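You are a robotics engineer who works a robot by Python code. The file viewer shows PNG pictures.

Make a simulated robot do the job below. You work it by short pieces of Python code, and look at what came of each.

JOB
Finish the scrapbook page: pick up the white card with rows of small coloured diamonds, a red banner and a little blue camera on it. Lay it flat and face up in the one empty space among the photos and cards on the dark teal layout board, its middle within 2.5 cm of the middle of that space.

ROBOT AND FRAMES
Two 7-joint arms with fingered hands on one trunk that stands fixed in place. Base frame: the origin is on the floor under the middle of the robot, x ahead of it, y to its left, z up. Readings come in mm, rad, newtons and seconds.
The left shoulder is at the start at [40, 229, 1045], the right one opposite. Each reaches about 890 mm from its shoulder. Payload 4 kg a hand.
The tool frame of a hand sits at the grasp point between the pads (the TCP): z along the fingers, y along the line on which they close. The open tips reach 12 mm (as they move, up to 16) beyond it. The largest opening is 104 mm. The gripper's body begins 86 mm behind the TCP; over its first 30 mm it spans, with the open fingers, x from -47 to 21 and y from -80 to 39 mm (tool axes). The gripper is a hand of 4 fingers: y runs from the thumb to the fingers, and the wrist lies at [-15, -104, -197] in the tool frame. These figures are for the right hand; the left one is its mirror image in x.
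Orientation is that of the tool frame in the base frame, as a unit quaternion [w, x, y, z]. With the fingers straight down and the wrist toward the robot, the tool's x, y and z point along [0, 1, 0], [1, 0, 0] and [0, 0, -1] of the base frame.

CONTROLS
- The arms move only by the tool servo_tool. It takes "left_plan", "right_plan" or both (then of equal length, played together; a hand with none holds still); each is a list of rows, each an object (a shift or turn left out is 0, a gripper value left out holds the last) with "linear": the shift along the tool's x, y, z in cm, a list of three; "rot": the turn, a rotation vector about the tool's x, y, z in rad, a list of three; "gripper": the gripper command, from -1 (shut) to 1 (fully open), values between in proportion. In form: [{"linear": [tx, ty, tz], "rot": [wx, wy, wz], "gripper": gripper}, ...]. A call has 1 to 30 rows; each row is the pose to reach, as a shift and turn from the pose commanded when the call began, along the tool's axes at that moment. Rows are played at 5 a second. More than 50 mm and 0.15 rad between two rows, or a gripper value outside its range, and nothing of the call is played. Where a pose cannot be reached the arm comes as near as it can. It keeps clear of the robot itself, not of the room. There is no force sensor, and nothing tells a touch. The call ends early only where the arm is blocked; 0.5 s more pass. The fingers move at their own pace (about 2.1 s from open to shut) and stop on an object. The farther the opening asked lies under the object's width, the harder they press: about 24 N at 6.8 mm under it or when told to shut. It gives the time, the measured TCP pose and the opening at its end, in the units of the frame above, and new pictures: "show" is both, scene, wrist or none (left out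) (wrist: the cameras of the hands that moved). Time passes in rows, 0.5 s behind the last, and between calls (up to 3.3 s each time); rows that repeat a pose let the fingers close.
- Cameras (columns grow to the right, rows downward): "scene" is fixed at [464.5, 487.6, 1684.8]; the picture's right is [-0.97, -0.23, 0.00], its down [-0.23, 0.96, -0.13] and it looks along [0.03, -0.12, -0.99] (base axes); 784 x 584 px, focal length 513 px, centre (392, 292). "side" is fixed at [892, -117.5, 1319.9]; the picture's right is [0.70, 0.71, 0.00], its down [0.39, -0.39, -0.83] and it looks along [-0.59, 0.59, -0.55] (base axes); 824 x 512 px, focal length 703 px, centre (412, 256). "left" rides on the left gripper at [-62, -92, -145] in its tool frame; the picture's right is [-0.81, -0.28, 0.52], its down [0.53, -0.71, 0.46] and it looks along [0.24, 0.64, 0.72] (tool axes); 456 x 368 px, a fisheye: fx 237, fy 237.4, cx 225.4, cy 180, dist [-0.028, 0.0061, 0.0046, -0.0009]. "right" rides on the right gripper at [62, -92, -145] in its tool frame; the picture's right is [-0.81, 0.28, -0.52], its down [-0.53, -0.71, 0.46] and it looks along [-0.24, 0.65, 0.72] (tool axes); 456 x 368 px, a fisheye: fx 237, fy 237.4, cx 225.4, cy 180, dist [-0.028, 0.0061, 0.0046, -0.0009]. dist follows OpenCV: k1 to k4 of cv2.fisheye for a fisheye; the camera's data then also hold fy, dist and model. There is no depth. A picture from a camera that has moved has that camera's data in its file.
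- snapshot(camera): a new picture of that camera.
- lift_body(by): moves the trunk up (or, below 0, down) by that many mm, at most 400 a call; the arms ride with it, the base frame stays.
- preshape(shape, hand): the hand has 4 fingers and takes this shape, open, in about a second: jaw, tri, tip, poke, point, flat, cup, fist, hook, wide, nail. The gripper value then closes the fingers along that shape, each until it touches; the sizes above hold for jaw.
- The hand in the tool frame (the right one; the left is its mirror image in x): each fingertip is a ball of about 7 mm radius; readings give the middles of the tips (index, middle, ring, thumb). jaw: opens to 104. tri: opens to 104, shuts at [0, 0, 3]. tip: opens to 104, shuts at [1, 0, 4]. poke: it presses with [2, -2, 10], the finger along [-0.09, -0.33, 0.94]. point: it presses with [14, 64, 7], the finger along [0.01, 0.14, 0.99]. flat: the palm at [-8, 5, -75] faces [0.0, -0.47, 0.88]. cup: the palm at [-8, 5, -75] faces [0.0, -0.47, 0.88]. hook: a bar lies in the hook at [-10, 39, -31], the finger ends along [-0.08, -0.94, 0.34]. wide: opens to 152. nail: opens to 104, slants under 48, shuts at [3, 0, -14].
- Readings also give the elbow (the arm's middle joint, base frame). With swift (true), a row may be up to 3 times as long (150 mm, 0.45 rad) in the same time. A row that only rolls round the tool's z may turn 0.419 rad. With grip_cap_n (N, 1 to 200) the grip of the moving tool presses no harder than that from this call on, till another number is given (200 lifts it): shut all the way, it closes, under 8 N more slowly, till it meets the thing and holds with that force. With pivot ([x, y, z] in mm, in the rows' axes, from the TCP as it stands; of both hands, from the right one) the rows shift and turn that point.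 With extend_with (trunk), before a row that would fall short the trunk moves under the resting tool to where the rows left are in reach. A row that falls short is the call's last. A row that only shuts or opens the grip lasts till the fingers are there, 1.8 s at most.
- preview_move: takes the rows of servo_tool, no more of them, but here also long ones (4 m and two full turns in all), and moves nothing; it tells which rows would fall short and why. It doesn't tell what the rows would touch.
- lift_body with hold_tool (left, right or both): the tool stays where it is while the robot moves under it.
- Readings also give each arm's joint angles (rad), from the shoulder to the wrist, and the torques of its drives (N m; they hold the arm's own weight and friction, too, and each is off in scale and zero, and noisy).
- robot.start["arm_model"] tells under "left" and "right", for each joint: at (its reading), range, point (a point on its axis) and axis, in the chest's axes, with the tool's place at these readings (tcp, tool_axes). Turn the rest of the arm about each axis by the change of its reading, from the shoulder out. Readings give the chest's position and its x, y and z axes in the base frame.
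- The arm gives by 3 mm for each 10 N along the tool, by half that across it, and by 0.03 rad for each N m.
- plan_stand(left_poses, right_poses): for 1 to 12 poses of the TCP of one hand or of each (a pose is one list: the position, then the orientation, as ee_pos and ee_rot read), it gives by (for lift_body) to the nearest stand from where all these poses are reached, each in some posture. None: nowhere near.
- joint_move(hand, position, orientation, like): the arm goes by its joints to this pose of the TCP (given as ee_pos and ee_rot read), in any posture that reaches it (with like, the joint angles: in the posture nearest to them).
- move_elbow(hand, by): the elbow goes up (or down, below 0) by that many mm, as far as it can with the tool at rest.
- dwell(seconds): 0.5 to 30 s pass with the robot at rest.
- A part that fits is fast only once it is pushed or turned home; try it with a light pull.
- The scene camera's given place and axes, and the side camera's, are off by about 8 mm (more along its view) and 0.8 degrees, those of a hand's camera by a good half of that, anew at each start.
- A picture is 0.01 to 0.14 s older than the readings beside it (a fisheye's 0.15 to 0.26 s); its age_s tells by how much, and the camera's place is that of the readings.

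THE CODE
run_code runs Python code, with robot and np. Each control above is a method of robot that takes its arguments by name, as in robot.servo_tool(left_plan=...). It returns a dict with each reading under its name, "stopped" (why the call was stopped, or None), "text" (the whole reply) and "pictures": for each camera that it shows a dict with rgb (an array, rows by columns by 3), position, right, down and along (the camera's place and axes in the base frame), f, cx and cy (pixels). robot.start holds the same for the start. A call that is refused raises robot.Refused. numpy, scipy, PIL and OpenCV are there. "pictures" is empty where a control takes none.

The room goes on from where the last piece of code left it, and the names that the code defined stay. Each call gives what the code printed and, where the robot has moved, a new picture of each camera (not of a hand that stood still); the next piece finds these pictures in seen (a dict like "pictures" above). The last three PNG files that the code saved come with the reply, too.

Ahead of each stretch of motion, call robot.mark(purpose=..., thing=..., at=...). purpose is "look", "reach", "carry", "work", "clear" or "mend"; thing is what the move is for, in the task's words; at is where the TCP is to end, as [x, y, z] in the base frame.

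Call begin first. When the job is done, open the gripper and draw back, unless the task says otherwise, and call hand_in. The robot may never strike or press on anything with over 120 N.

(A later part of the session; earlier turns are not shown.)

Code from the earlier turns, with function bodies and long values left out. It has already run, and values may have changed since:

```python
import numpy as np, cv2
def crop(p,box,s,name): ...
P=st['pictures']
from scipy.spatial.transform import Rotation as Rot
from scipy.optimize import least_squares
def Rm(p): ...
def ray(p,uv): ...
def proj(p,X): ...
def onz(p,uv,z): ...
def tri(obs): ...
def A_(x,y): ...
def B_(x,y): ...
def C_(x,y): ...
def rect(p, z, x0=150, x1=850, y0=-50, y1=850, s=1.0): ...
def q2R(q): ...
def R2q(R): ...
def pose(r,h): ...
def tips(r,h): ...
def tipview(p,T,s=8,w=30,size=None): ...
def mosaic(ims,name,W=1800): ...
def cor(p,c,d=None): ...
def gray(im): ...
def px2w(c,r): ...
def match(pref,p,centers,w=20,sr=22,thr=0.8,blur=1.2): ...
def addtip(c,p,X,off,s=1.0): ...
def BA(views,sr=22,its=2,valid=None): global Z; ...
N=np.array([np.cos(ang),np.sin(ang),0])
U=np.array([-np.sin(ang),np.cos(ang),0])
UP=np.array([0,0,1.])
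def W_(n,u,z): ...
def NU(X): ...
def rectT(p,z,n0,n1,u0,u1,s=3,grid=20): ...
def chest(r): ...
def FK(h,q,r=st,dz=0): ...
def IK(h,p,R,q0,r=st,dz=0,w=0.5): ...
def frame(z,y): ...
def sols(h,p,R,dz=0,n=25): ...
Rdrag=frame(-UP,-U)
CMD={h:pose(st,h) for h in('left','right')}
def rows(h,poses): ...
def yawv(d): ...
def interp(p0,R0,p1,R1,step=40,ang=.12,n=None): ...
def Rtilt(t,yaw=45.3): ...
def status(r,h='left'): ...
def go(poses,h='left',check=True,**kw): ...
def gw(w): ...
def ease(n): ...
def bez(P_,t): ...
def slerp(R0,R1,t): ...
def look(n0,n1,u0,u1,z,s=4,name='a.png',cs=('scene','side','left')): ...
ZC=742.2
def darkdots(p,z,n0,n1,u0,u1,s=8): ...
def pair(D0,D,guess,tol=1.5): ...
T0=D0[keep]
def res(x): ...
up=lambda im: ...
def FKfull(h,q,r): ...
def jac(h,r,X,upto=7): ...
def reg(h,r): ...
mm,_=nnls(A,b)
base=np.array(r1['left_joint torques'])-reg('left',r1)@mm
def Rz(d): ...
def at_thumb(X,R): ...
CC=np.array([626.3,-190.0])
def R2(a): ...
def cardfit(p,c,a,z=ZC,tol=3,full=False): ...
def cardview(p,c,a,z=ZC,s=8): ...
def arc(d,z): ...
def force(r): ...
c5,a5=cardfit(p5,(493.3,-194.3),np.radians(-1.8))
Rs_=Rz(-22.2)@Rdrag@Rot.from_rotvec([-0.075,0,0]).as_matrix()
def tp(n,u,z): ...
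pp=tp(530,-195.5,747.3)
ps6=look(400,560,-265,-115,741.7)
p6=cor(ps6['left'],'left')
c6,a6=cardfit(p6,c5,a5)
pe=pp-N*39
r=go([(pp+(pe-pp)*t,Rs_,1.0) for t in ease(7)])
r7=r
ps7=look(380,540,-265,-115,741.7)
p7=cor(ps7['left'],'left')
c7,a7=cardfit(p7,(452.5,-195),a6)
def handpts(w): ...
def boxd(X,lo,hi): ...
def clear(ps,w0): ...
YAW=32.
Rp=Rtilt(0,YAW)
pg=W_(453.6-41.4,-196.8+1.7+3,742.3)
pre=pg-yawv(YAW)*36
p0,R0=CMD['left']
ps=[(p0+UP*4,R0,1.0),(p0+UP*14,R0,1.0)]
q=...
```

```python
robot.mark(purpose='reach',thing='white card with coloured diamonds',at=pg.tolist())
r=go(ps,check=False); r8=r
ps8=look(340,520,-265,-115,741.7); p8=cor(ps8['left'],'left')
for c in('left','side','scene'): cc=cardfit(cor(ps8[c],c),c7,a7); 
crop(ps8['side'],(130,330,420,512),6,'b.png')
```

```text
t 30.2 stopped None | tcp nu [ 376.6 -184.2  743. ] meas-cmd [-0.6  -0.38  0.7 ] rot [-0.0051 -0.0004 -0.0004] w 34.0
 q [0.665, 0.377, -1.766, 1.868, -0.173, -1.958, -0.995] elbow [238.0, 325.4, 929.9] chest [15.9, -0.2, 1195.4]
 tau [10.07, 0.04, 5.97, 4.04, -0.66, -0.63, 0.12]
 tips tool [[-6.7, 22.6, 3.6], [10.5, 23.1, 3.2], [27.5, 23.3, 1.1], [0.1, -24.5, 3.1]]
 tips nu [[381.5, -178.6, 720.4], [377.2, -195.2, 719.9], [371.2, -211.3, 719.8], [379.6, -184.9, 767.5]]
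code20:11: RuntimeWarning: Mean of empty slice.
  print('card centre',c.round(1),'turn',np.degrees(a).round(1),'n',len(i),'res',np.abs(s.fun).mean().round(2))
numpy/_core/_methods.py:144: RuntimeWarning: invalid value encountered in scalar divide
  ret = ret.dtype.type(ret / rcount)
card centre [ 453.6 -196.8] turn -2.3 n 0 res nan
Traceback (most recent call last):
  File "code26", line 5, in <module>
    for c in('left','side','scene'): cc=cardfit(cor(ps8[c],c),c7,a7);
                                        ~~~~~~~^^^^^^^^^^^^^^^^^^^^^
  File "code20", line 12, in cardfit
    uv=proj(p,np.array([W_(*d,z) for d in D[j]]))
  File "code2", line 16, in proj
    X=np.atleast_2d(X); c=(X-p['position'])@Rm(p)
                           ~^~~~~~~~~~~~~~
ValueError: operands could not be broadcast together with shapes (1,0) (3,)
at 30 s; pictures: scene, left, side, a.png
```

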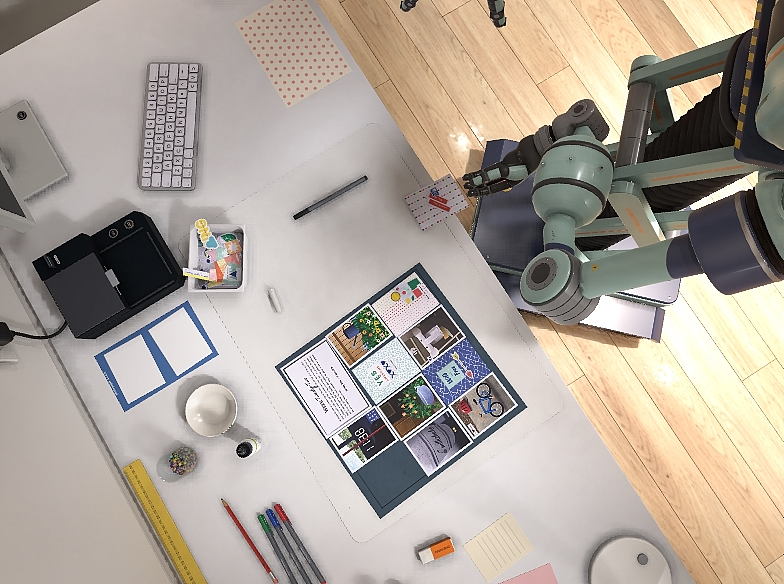

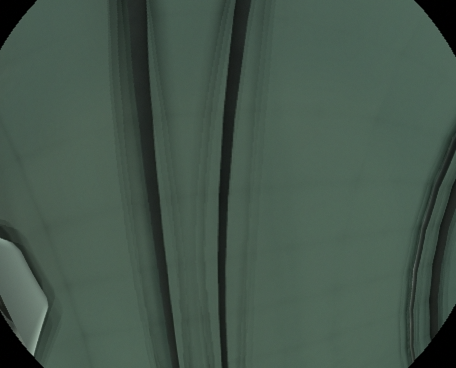

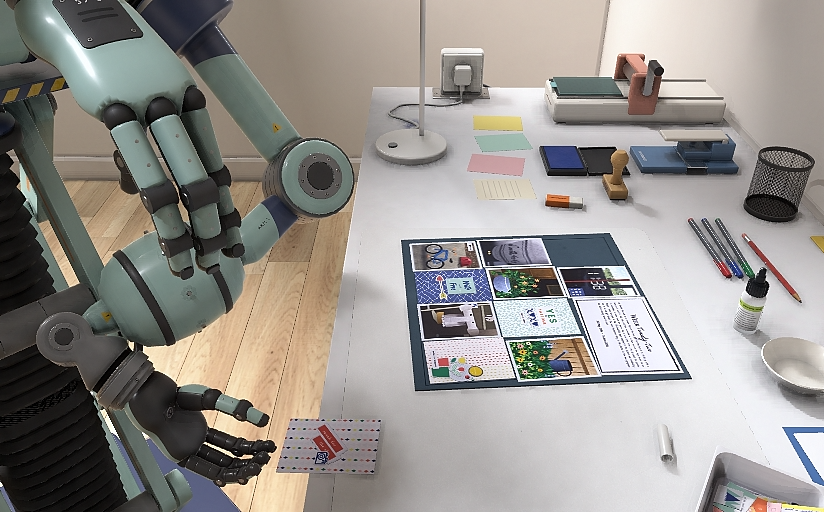

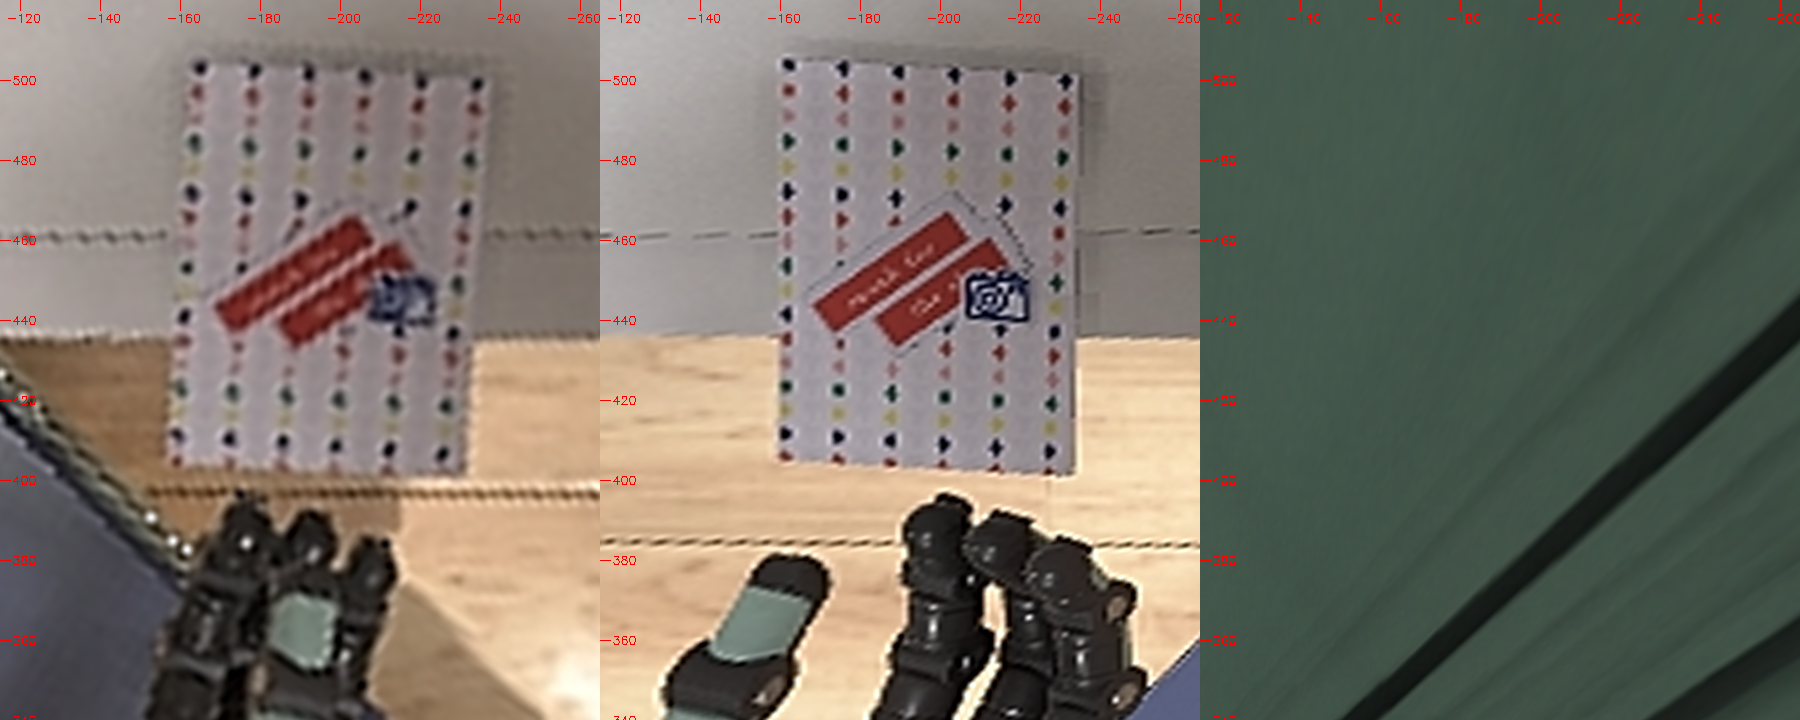

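```python
print('resid',(np.array(r8['left_joint torques'])-reg('left',r8)@mm-base).round(2))
def X3(x,T): 
    X=np.c_[T-CC,np.zeros(len(T))]@Rot.from_rotvec(x[3:]).as_matrix().T+x[:3]; return X[:,:1]*N+X[:,1:2]*U+X[:,2:]*UP
# full dark-dot template (navy+green), regular grid from T0
def planeview(p,x,s=8,h=0.):
    A,B=np.meshgrid(58-np.arange(116*s)/s,45-np.arange(90*s)/s,indexing='ij')
    X=np.c_[A.ravel(),B.ravel(),np.full(A.size,h)]@Rot.from_rotvec(x[3:]).as_matrix().T+x[:3]; W=X[:,:1]*N+X[:,1:2]*U+X[:,2:]*UP
    uv=proj(p,W).astype(np.float32); return cv2.remap(p['rgb'],uv[:,0].reshape(A.shape),uv[:,1].reshape(A.shape),cv2.INTER_CUBIC).copy()
def dots_on(p,x,s=8):
    from scipy import ndimage as nd
    g=planeview(p,x,s)[...,0].astype(np.float32); g=g/cv2.GaussianBlur(g,(0,0),4*s)
    lab,k=nd.label(g<0.66); out=[]
    for i in range(1,k+1):
        m=lab==i
        if 1.2<m.sum()/s/s<18:
            y,xx=nd.center_of_mass((0.8-g)*m); out.append((58-y/s,45-xx/s))
    return np.array(out).reshape(-1,2)
def fit6(pics,x,tols=(3,2,1.3)):
    x=np.array(x,float)
    for tl in tols:
        obs=[]
        for p in pics:
            D=dots_on(p,x)
            if len(D)==0: continue
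            i,j=pair(T0-CC,D,(0,np.zeros(2)),tl)
            if len(i): obs.append((p,T0[i],proj(p,X3(x,D[j]+CC))))
        s=least_squares(lambda y:np.concatenate([(proj(p,X3(y,T))-uv).ravel() for p,T,uv in obs]),x,loss='soft_l1',f_scale=.3,x_scale=[1,1,1,.01,.01,.01]); x=s.x
    print('card',x[:3].round(1),'rotvec deg (about n,u,z)',np.degrees(x[3:]).round(1),[len(o[1]) for o in obs],np.abs(s.fun).mean().round(2)); return x
def fixed(ps): return [cor(ps[c],c) for c in('scene','side')]
x0=fit6(fixed(P),[626.3,-190,742,0,0,0])
x8=fit6(fixed(ps8),[453,-196.5,741.5,0,0,-.045])
print('near edge mid',NU(X3(x8,np.array([[-50.3,0],[-38,3],[51,0]])+CC)).round(1))
crop(ps8['side'],(130,330,420,512),6,'b.png')
o=[tipview(cor(ps8[c],c),tips(r8,'left'),12,22) for c in('scene','side')]; mosaic([a for a,b in o],'a.png')
```

```text
resid [ 0.21  0.51 -0.37  0.33 -0.1  -0.1   0.08]
card [ 626.2 -190.8  742.2] rotvec deg (about n,u,z) [-0.5 -0.1  0. ] [33, 33] 0.07
card [ 452.5 -197.1  742. ] rotvec deg (about n,u,z) [-0.4 -2.7 -2.6] [29, 30] 0.12
near edge mid [[ 402.3 -194.8  739.6]
 [ 414.7 -192.4  740.2]
 [ 503.4 -199.5  744.4]]
at 30 s; pictures: b.png, a.png
```

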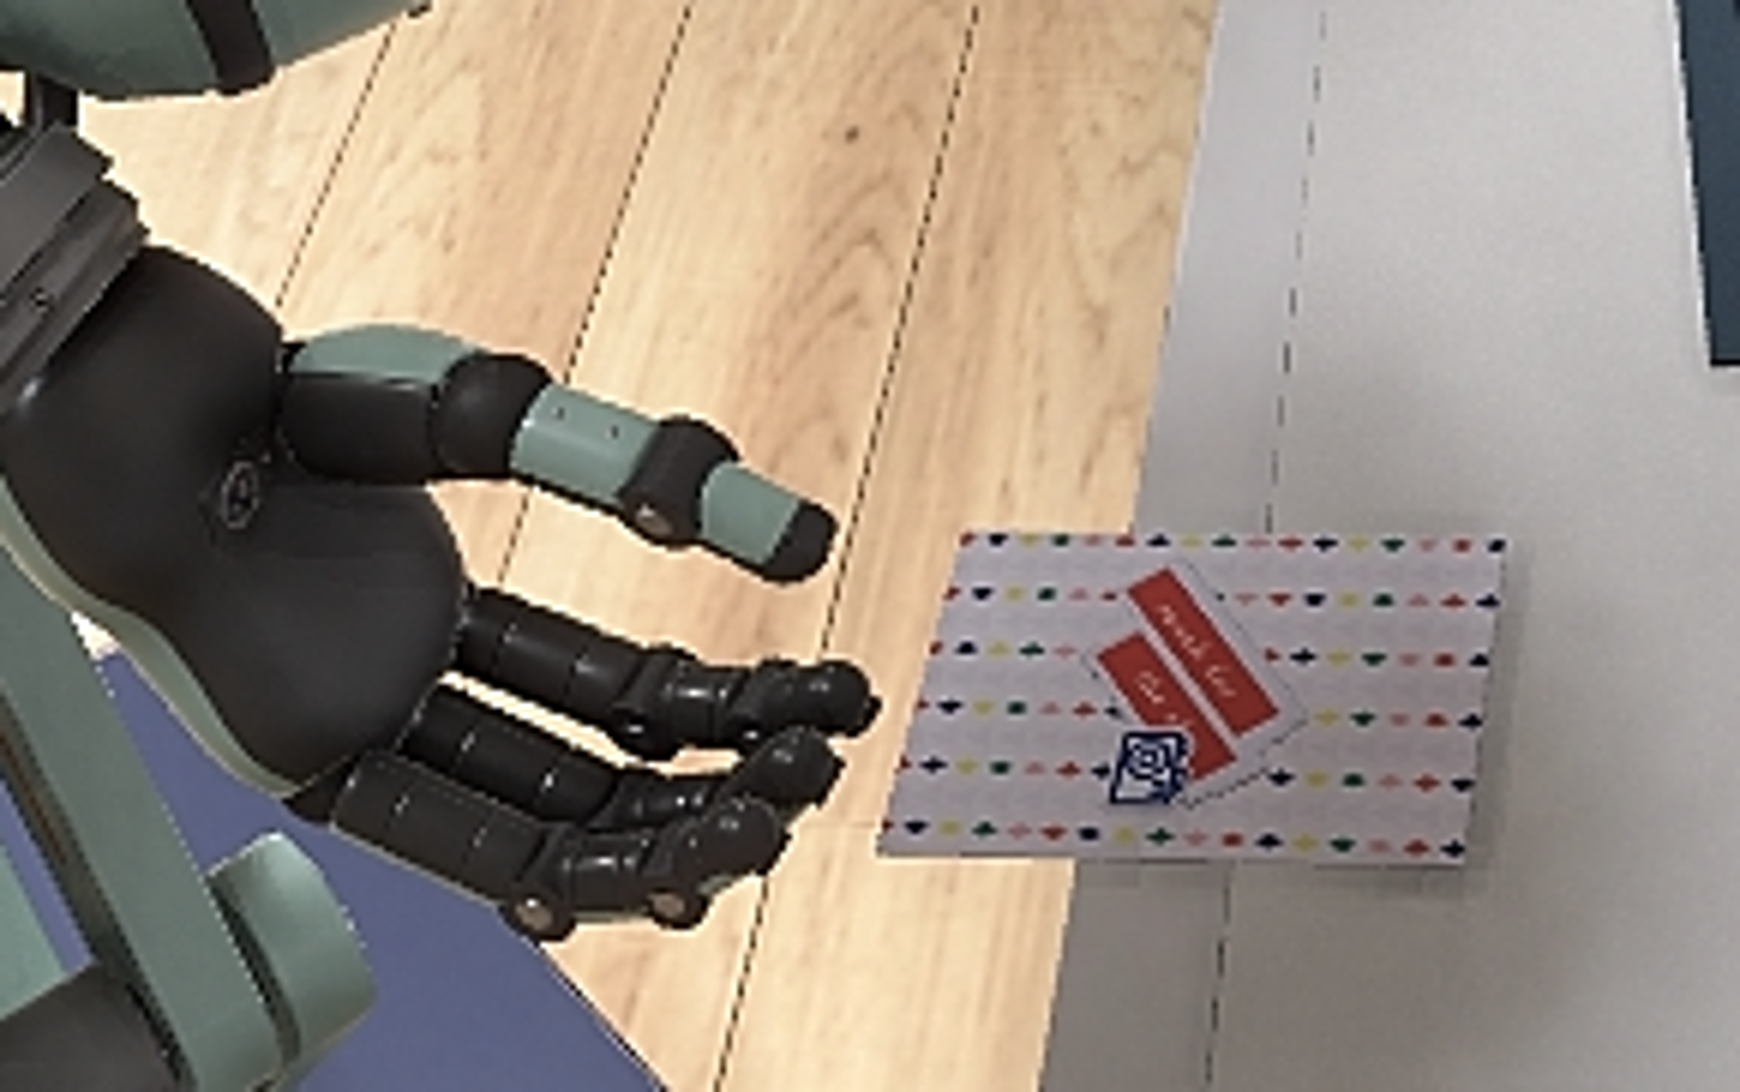

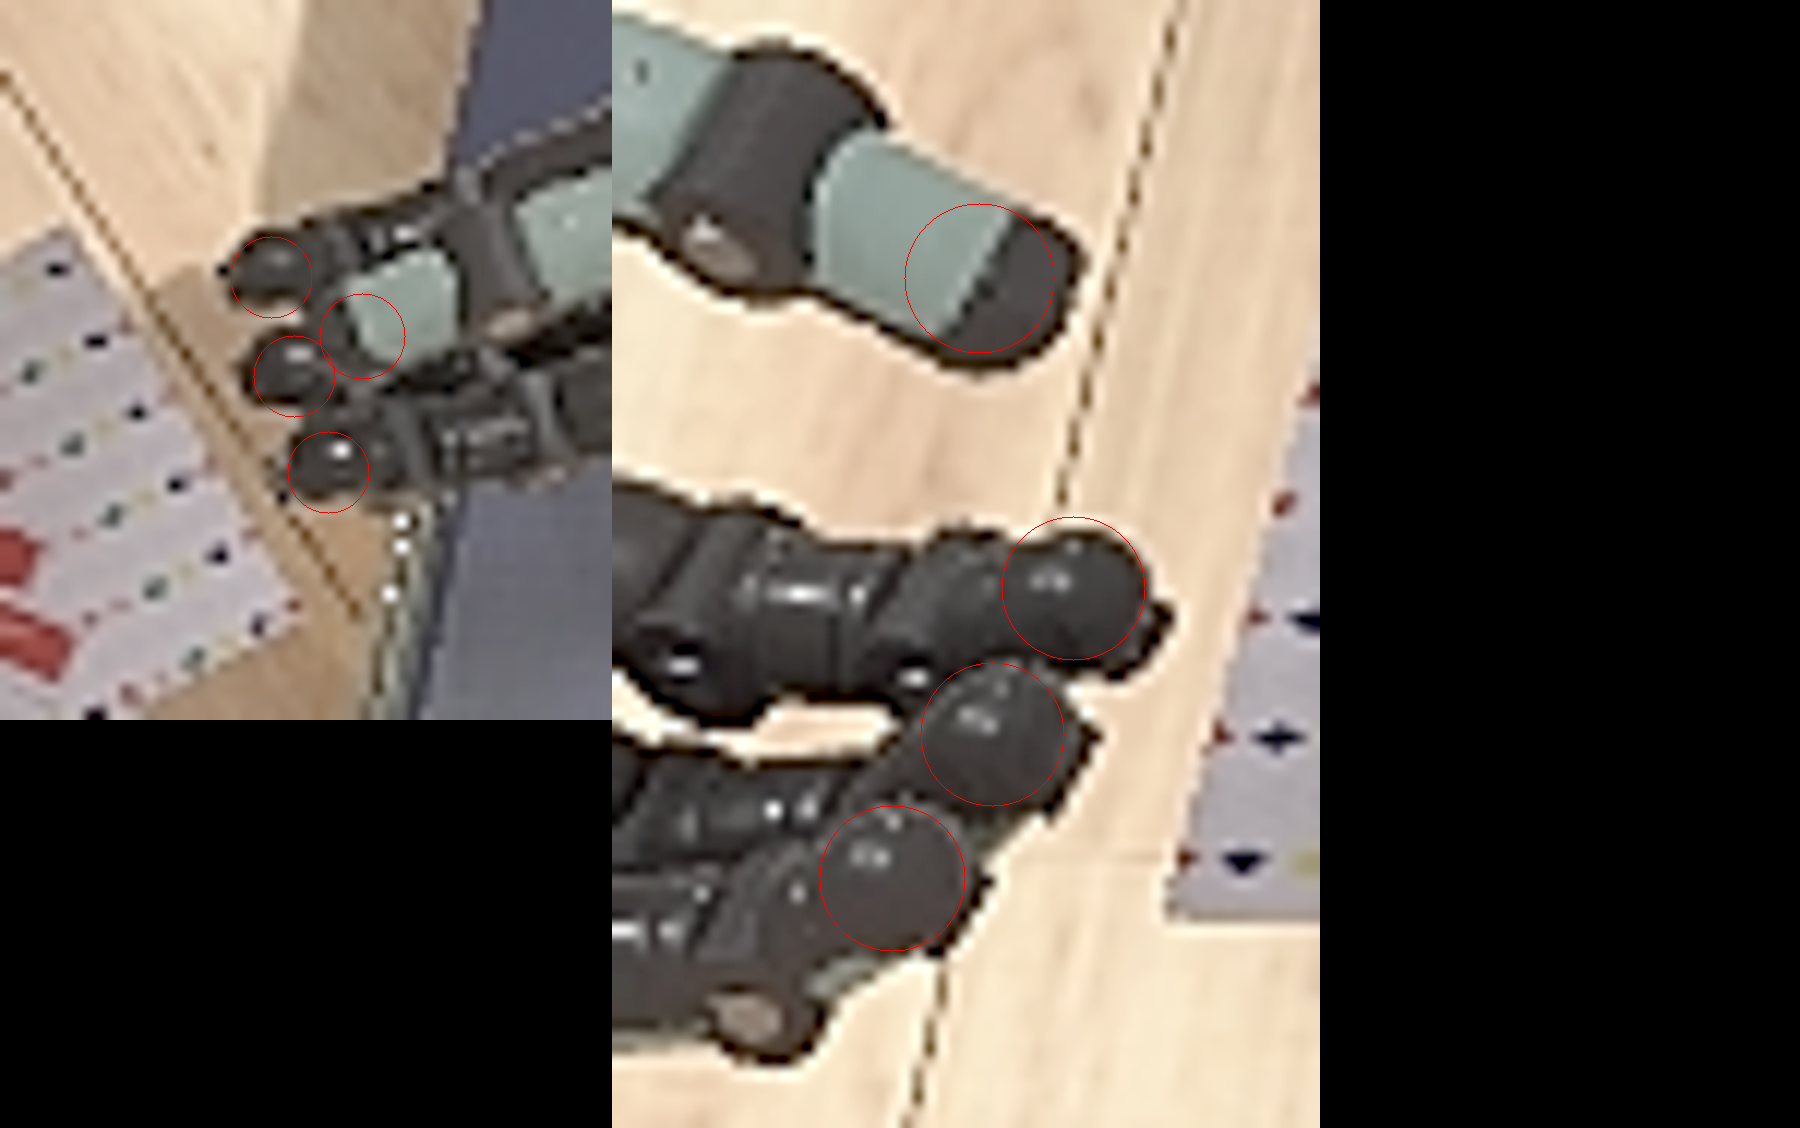

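```python
pg=W_(411.8,-191.8,742.0); p0,R0=CMD['left']
robot.mark(purpose='reach',thing='white card with coloured diamonds',at=pg.tolist())
ps=[(p0+(pg-p0)*t,Rp,gw(w)) for t,w in zip(ease(5),(32,28,24,20,16))]+[(pg,Rp,gw(10)),(pg,Rp,-1.0),(pg,Rp,-1.0),(pg,Rp,-1.0)]
r=go(ps,check=False,grip_cap_n=7); r9=r; print(force(r))
ps9=look(340,520,-265,-115,741.7)
x9=fit6(fixed(ps9),x8)
crop(ps9['side'],(160,350,420,512),6,'b.png')
```

```text
t 34.0 stopped None | tcp nu [ 411.7 -191.5  740.9] meas-cmd [-0.13  0.28 -1.1 ] rot [-0.0063  0.0003 -0.0011] w 0.0
 q [0.698, 0.426, -1.738, 1.843, -0.145, -1.874, -1.016] elbow [243.9, 342.3, 943.1] chest [15.8, -0.2, 1195.4]
 tau [11.21, 0.5, 6.48, 3.04, -0.58, -0.5, 0.14]
 tips tool [[-6.0, 3.4, 4.0], [11.1, 4.3, 2.4], [26.9, 2.1, -0.3], [0.5, -6.5, 2.1]]
 tips nu [[416.9, -186.6, 737.5], [411.4, -202.9, 736.6], [405.2, -217.6, 738.9], [413.6, -192.5, 747.4]]
[-1.   0.3  0.6]
card [ 451.9 -197.1  746.5] rotvec deg (about n,u,z) [-6.3 -4.8 -3. ] [25, 27] 0.15
at 34 s; pictures: scene, left, side, a.png, b.png
```

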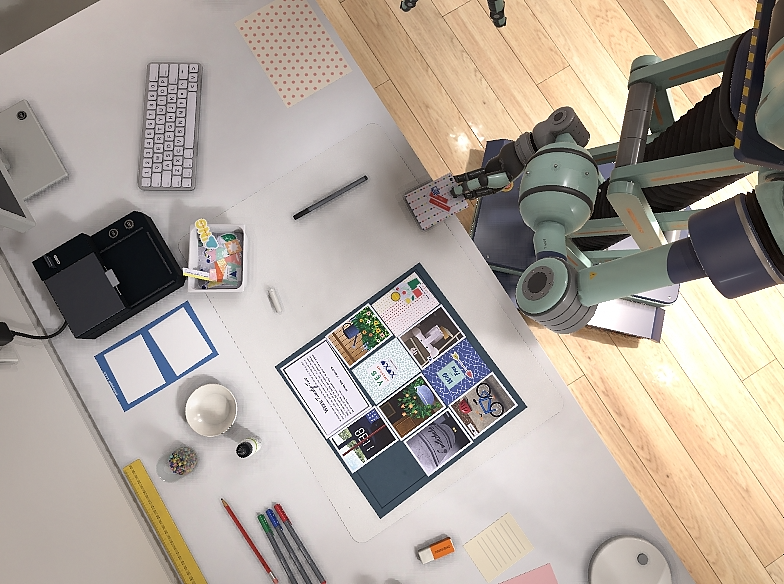

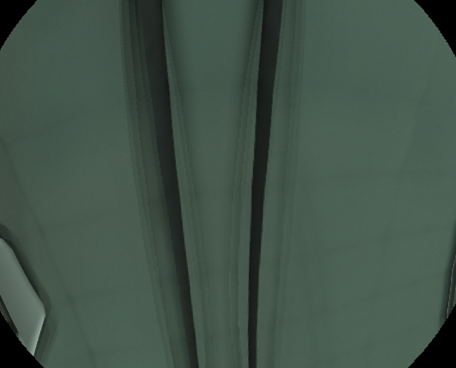

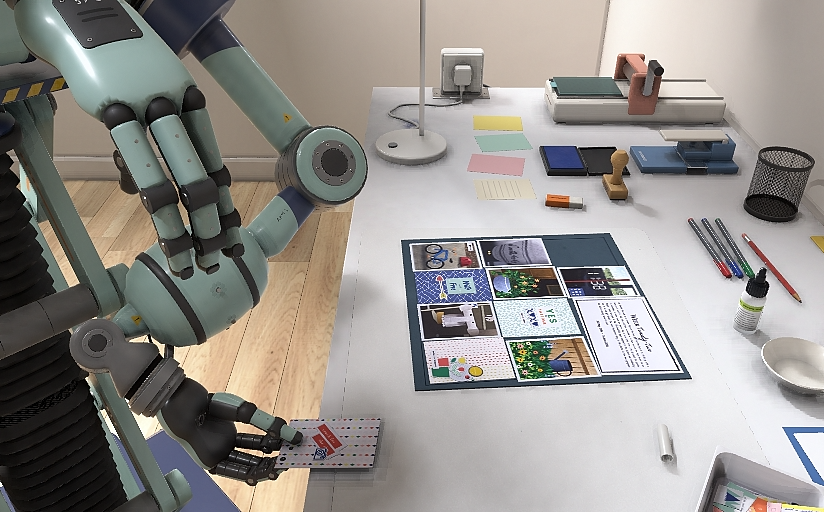

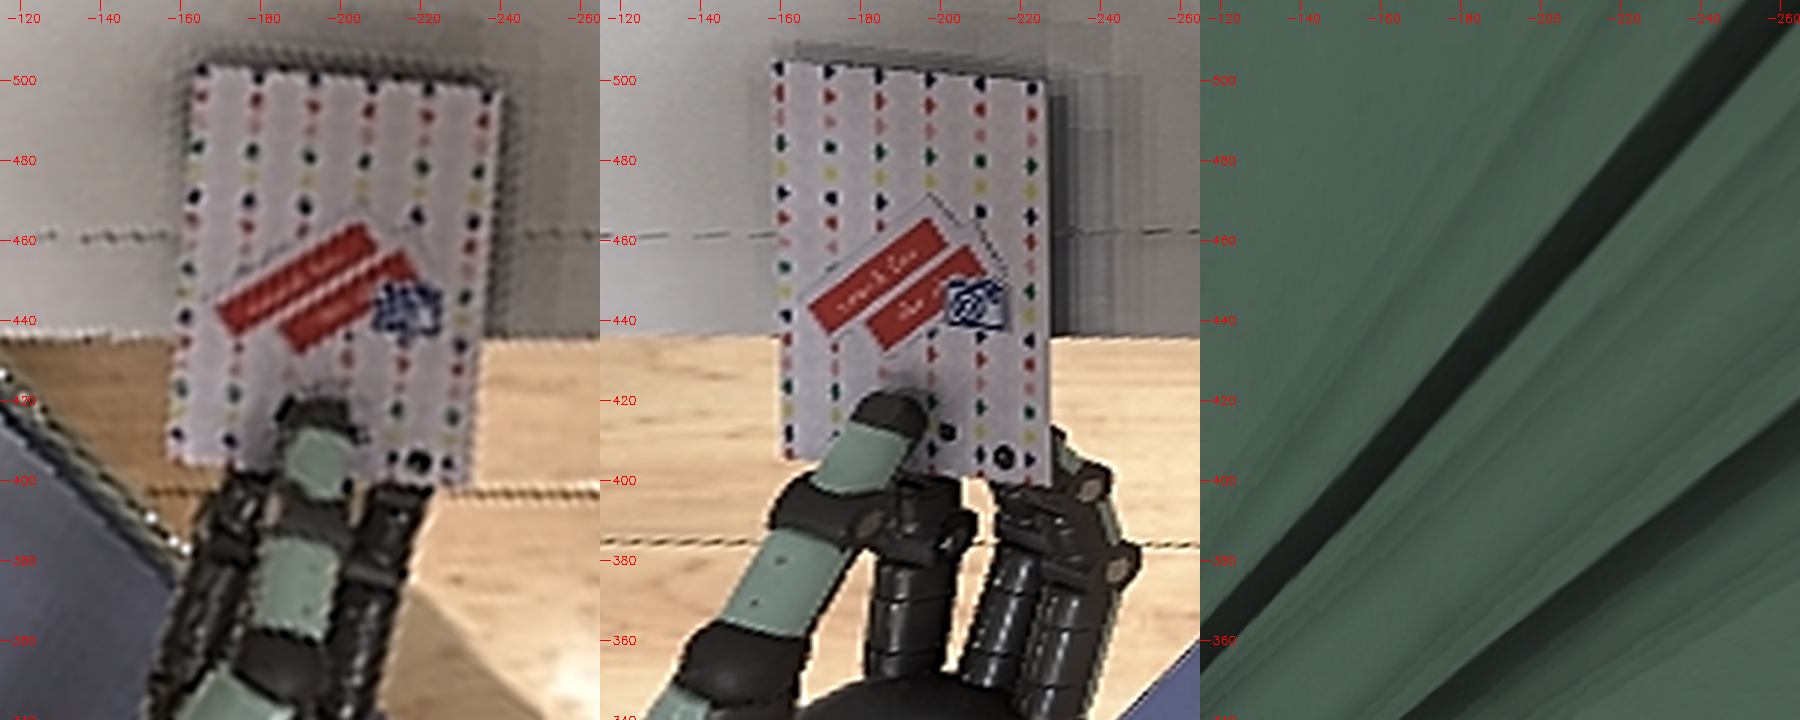

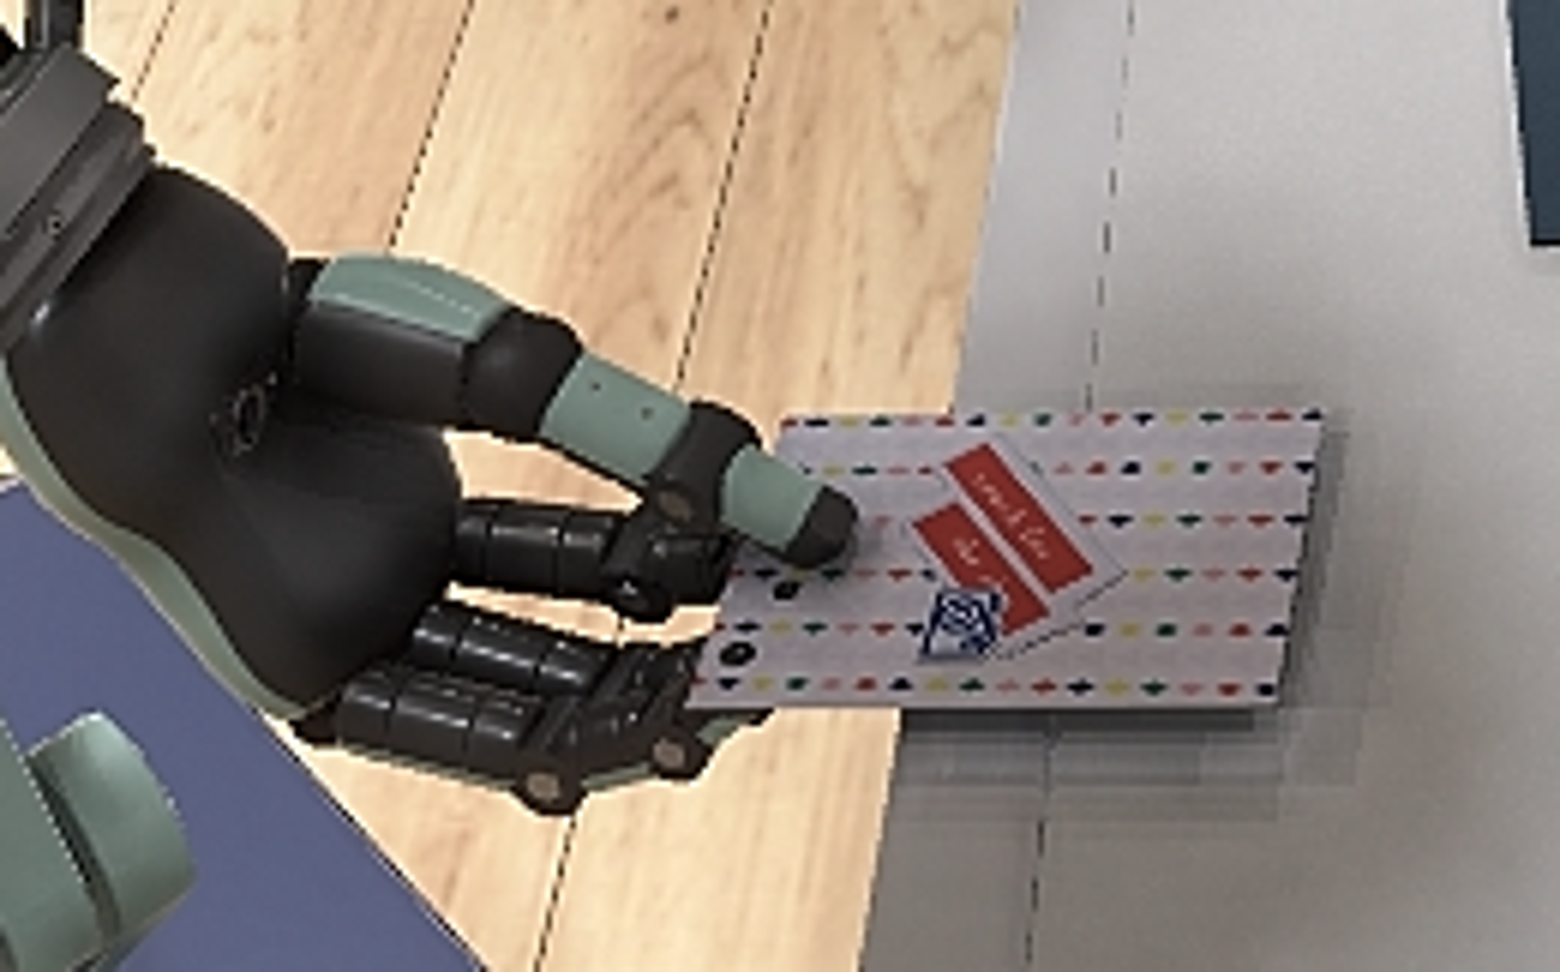

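```python
robot.mark(purpose='mend',thing='red banner on the card',at=W_(443,-245,775).tolist())
r=robot.preshape(shape='point',hand='right'); r10=r; CMD['right']=pose(r,'right'); status(r,'right'); status(r,'left')
ps10=look(340,520,-265,-115,741.7,cs=('scene','side'))
x10=fit6(fixed(ps10),x9)
crop(ps10['side'],(0,0,320,330),4,'b.png')
```

```text
t 35.7 stopped None | tcp nu [ 387.  -318.7 1096.7] meas-cmd [0. 0. 0.] rot [0. 0. 0.] w 0.1
 q [1.868, 0.239, -1.564, 1.873, -1.93, 1.6, -1.515] elbow [368.2, -282.3, 1297.7] chest [15.8, -0.2, 1195.4]
 tau [17.61, 0.86, 8.9, -1.31, -0.49, 0.03, 0.19]
 tips tool [[13.7, 65.8, -0.7], [-10.3, -8.3, -52.5], [-24.9, -11.1, -57.5], [18.4, 34.8, -27.0]]
 tips nu [[443.1, -355.9, 1097.3], [374.0, -320.1, 1149.2], [361.6, -328.4, 1154.3], [424.6, -330.5, 1123.6]]
t 35.7 stopped None | tcp nu [ 411.7 -191.5  740.8] meas-cmd [-0.13  0.28 -1.2 ] rot [-0.0076  0.001  -0.0004] w 0.0
 q [0.698, 0.428, -1.738, 1.843, -0.145, -1.874, -1.016] elbow [243.9, 342.3, 943.1] chest [15.8, -0.2, 1195.4]
 tau [10.87, 1.13, 6.15, 3.33, -0.61, -0.54, 0.1]
 tips tool [[-6.0, 3.4, 4.0], [11.1, 4.3, 2.4], [27.0, 3.2, 1.1], [0.5, -6.5, 2.1]]
 tips nu [[416.9, -186.6, 737.3], [411.4, -202.9, 736.6], [406.5, -218.1, 737.8], [413.6, -192.5, 747.3]]
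card [ 452.1 -197.   746.1] rotvec deg (about n,u,z) [-5.9 -4.6 -2.7] [25, 28] 0.16
at 36 s; pictures: scene, right, side, a.png, b.png
```

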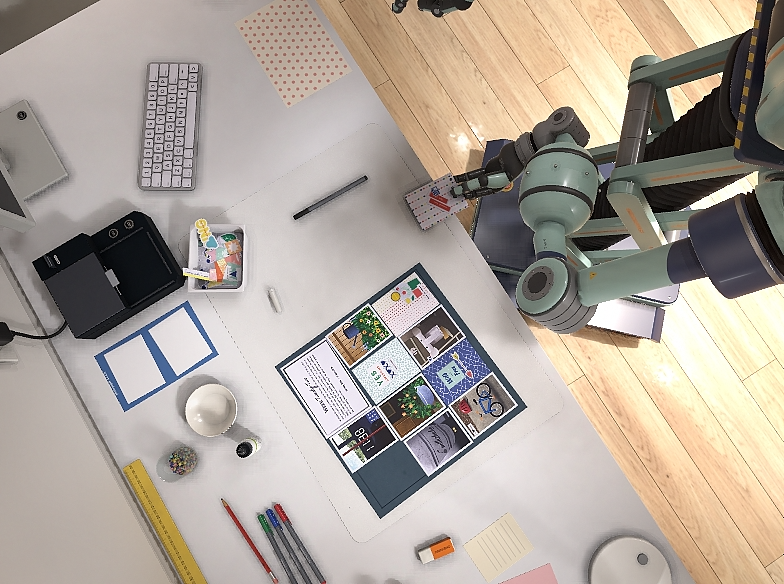

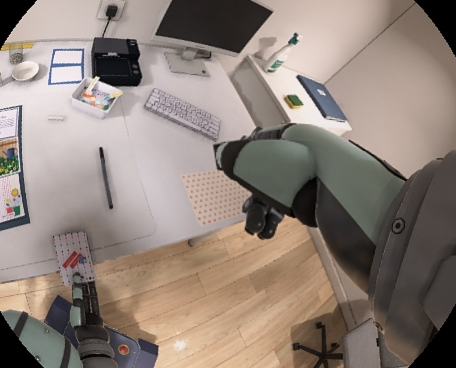

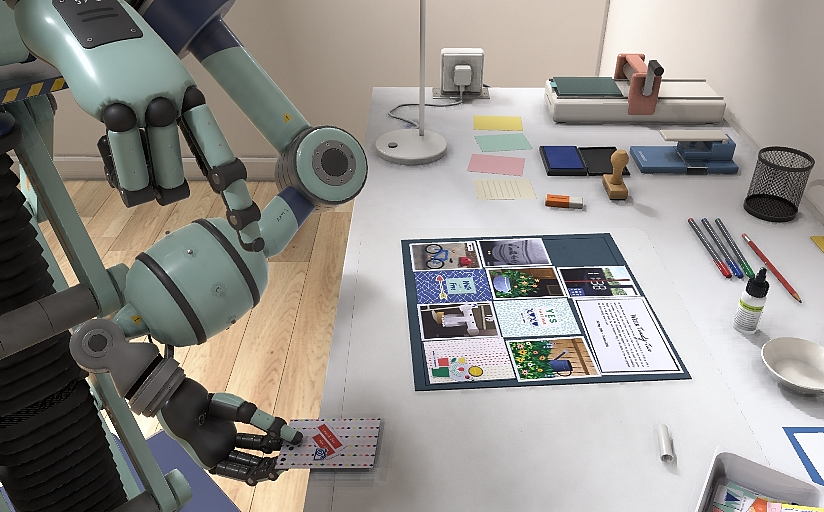

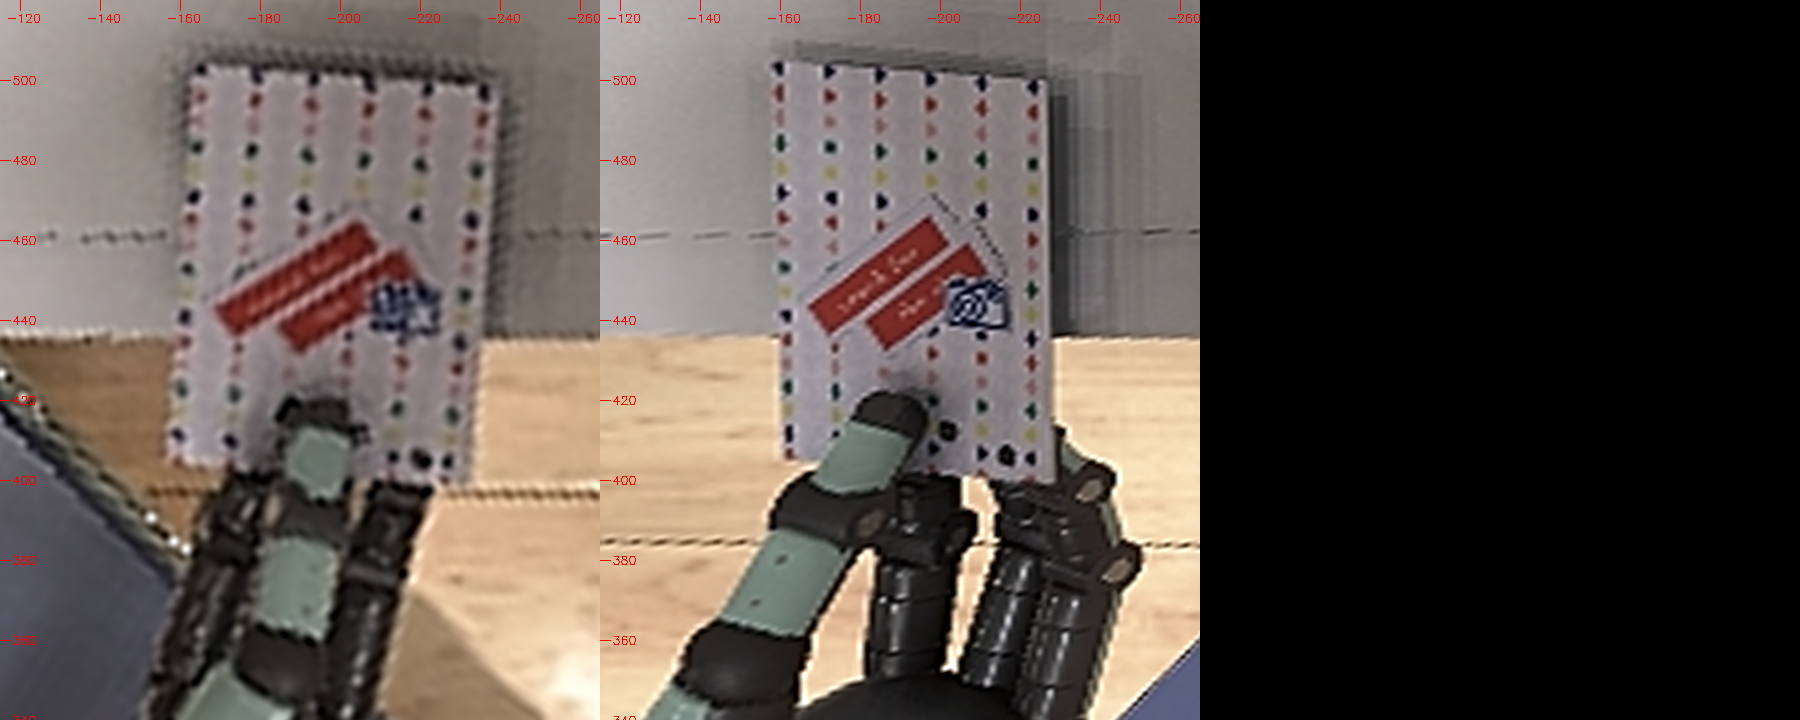

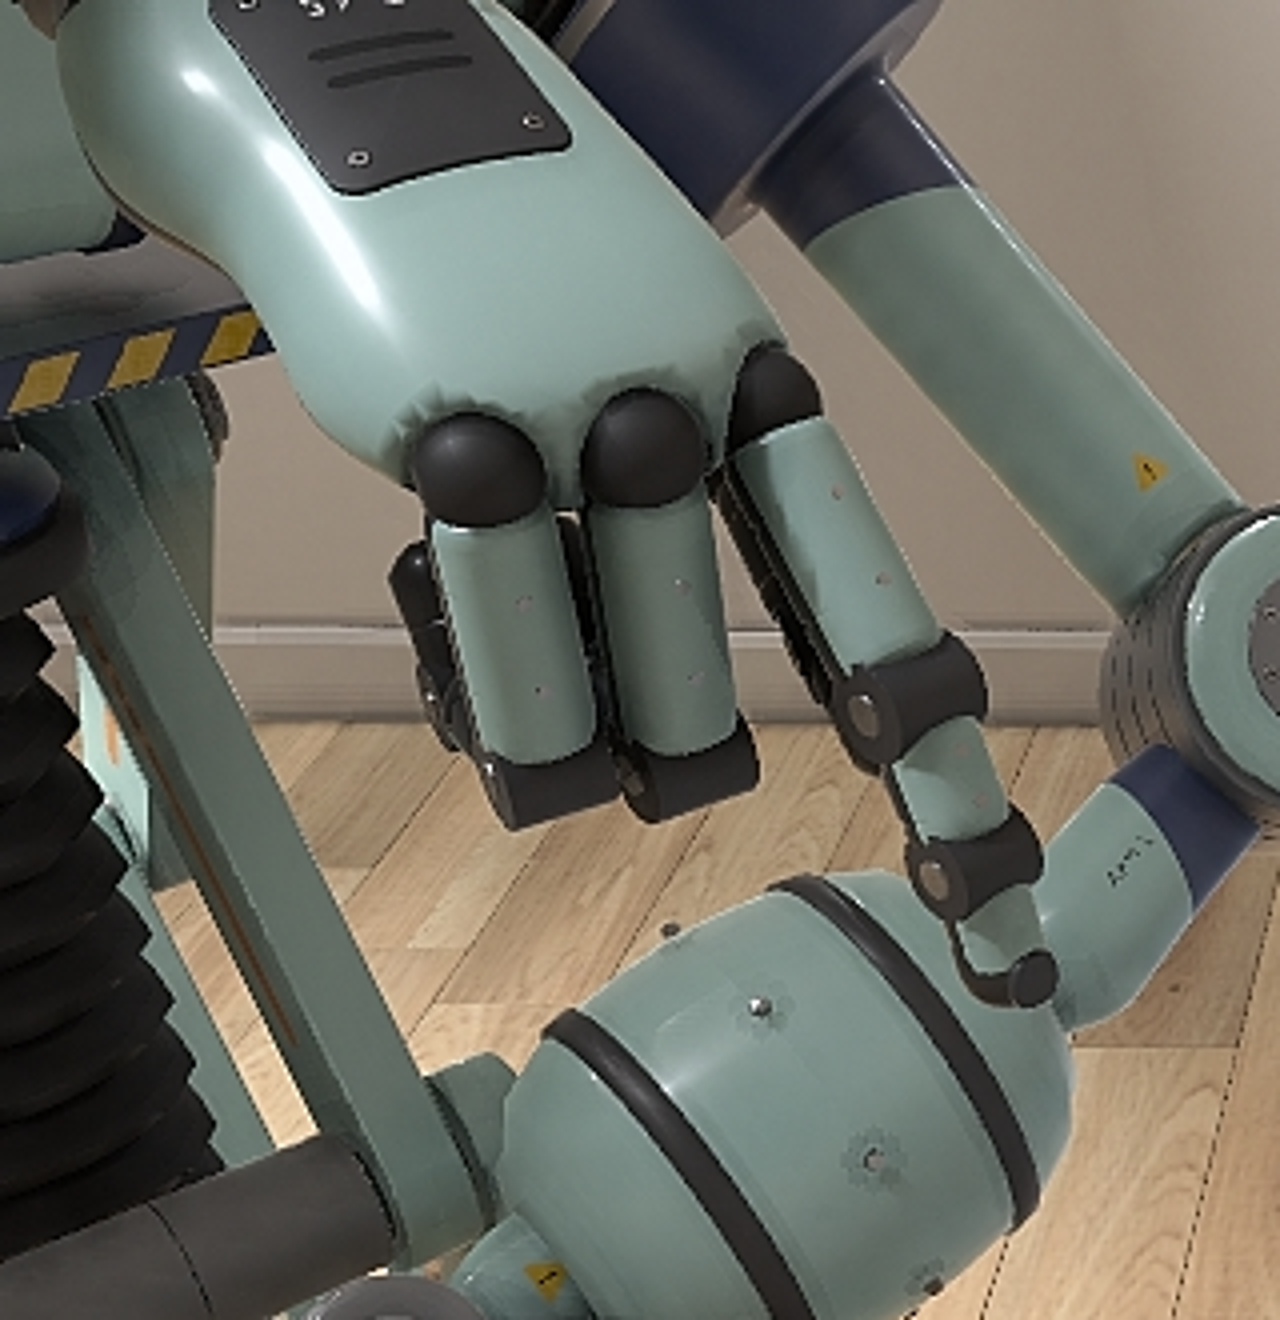

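```python
it=np.array([13.8,64.8,-0.4])
def Rpt(yaw,tl=8): return frame(-UP,yawv(yaw))@Rot.from_rotvec([-np.radians(tl),0,0]).as_matrix()
print('tool z',Rpt(125)[:,2].round(2),'y',Rpt(125)[:,1].round(2))
def at_index(X,R): return X-R@it
Y0=122.
hovR=at_index(W_(443,-176,762),Rpt(Y0))
p0,R0=CMD['right']; n=20
psR=[(bez([p0,np.array([535,70,950.]),hovR+np.array([10,-10,90.]),hovR],t),slerp(R0,Rpt(Y0),t)) for t in ease(n)]
pin=W_(413.6,-192.5,742.5)
Rl=Rot.from_rotvec(np.radians(5.5)*N+np.radians(4.8)*U).as_matrix()
pl,RL=CMD['left']
psL=[]
for t in ease(n):
    Rk=slerp(np.eye(3),Rl,t); psL.append((pin+Rk@(pl-pin)-UP*.3*t,Rk@RL,-1.0))
endR=(at_index(W_(470,-179,748),Rpt(Y0-38)),Rpt(Y0-38))
print(robot.preview_move(right_plan=rows('right',psR+[(hovR-UP*14,Rpt(Y0)),endR]),left_plan=rows('left',psL+psL[-1:]*2))['text'])
q=np.array(r10['right_joint angles'])
for i,t in enumerate(psR+[(hovR-UP*14,Rpt(Y0)),endR]):
    q,e=IK('right',t[0]-t[1]@np.array([0,12.,0]),t[1],q,r=r10,w=3)
    if i%3==1 or i>18: pts=FK('right',q,r10)[2]; print(i,q.round(2),round(e,1),pts[3].round(),pts[5].round(),'cam',(t[0]+t[1]@np.array([62,-92,-145.])).round())
```

```text
tool z [-0.08  0.11 -0.99] y [-0.57  0.81  0.14]
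right hand would fall short: row 12, 13, 14, 15, 16, 17, 18, 19, 20, 21, 22 (row 12: joint 7 at its end (1 is at the shoulder); short by 13.0 mm and 0.087 rad; another posture of the arm reaches the last pose; with extend_with the robot looks for a place from which the rows are in reach)
left fingertips at the last pose, as now bent (base frame): [[426.0, 165.0, 738.0], [434.0, 150.0, 736.0], [440.0, 136.0, 736.0], [428.0, 159.0, 748.0]]
right fingertips at the last pose, as now bent (base frame): [[457.0, 210.0, 750.0], [472.0, 127.0, 792.0], [487.0, 122.0, 795.0], [449.0, 175.0, 772.0]]
1 [ 1.8   0.28 -1.6   1.89 -2.    1.47 -1.62] 0.0 [ 373. -294. 1272.] [ 391.   23. 1266.] cam [ 405.  103. 1214.]
4 [ 1.69  0.34 -1.66  1.9  -2.11  1.21 -1.87] 0.0 [ 375. -315. 1231.] [ 4.110e+02 -1.000e+00  1.206e+03] cam [ 401.   81. 1156.]
7 [ 1.57  0.37 -1.74  1.82 -2.11  0.87 -2.25] 0.0 [ 374. -325. 1190.] [ 440.  -19. 1137.] cam [ 403.   55. 1089.]
10 [ 1.46  0.32 -1.8   1.62 -1.79  0.6  -2.93] 0.1 [ 375. -311. 1152.] [ 478.  -23. 1069.] cam [ 415.   33. 1022.]
13 [ 1.76 -0.08 -2.55  1.34 -2.65 -0.39 -1.85] 0.4 [ 383. -186. 1236.] [ 516.  -10. 1009.] cam [438.  19. 962.]
16 [ 1.57 -0.15 -2.55  1.03 -2.84 -0.69 -1.95] 5.4 [ 380. -162. 1171.] [546.   7. 960.] cam [466.  16. 914.]
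19 [ 1.46 -0.17 -2.55  0.88 -2.84 -0.84 -2.15] 26.8 [ 374. -155. 1133.] [552.   6. 926.] cam [489.  17. 883.]
20 [ 1.42 -0.17 -2.55  0.85 -2.84 -0.83 -2.17] 29.2 [ 371. -154. 1120.] [549.   4. 912.] cam [489.  17. 869.]
21 [ 1.49 -0.01 -2.4   1.34 -2.65 -0.11 -2.02] 0.1 [ 383. -204. 1147.] [465.  -1. 918.] cam [392.  39. 869.]
at 36 s; pictures: scene, side
```

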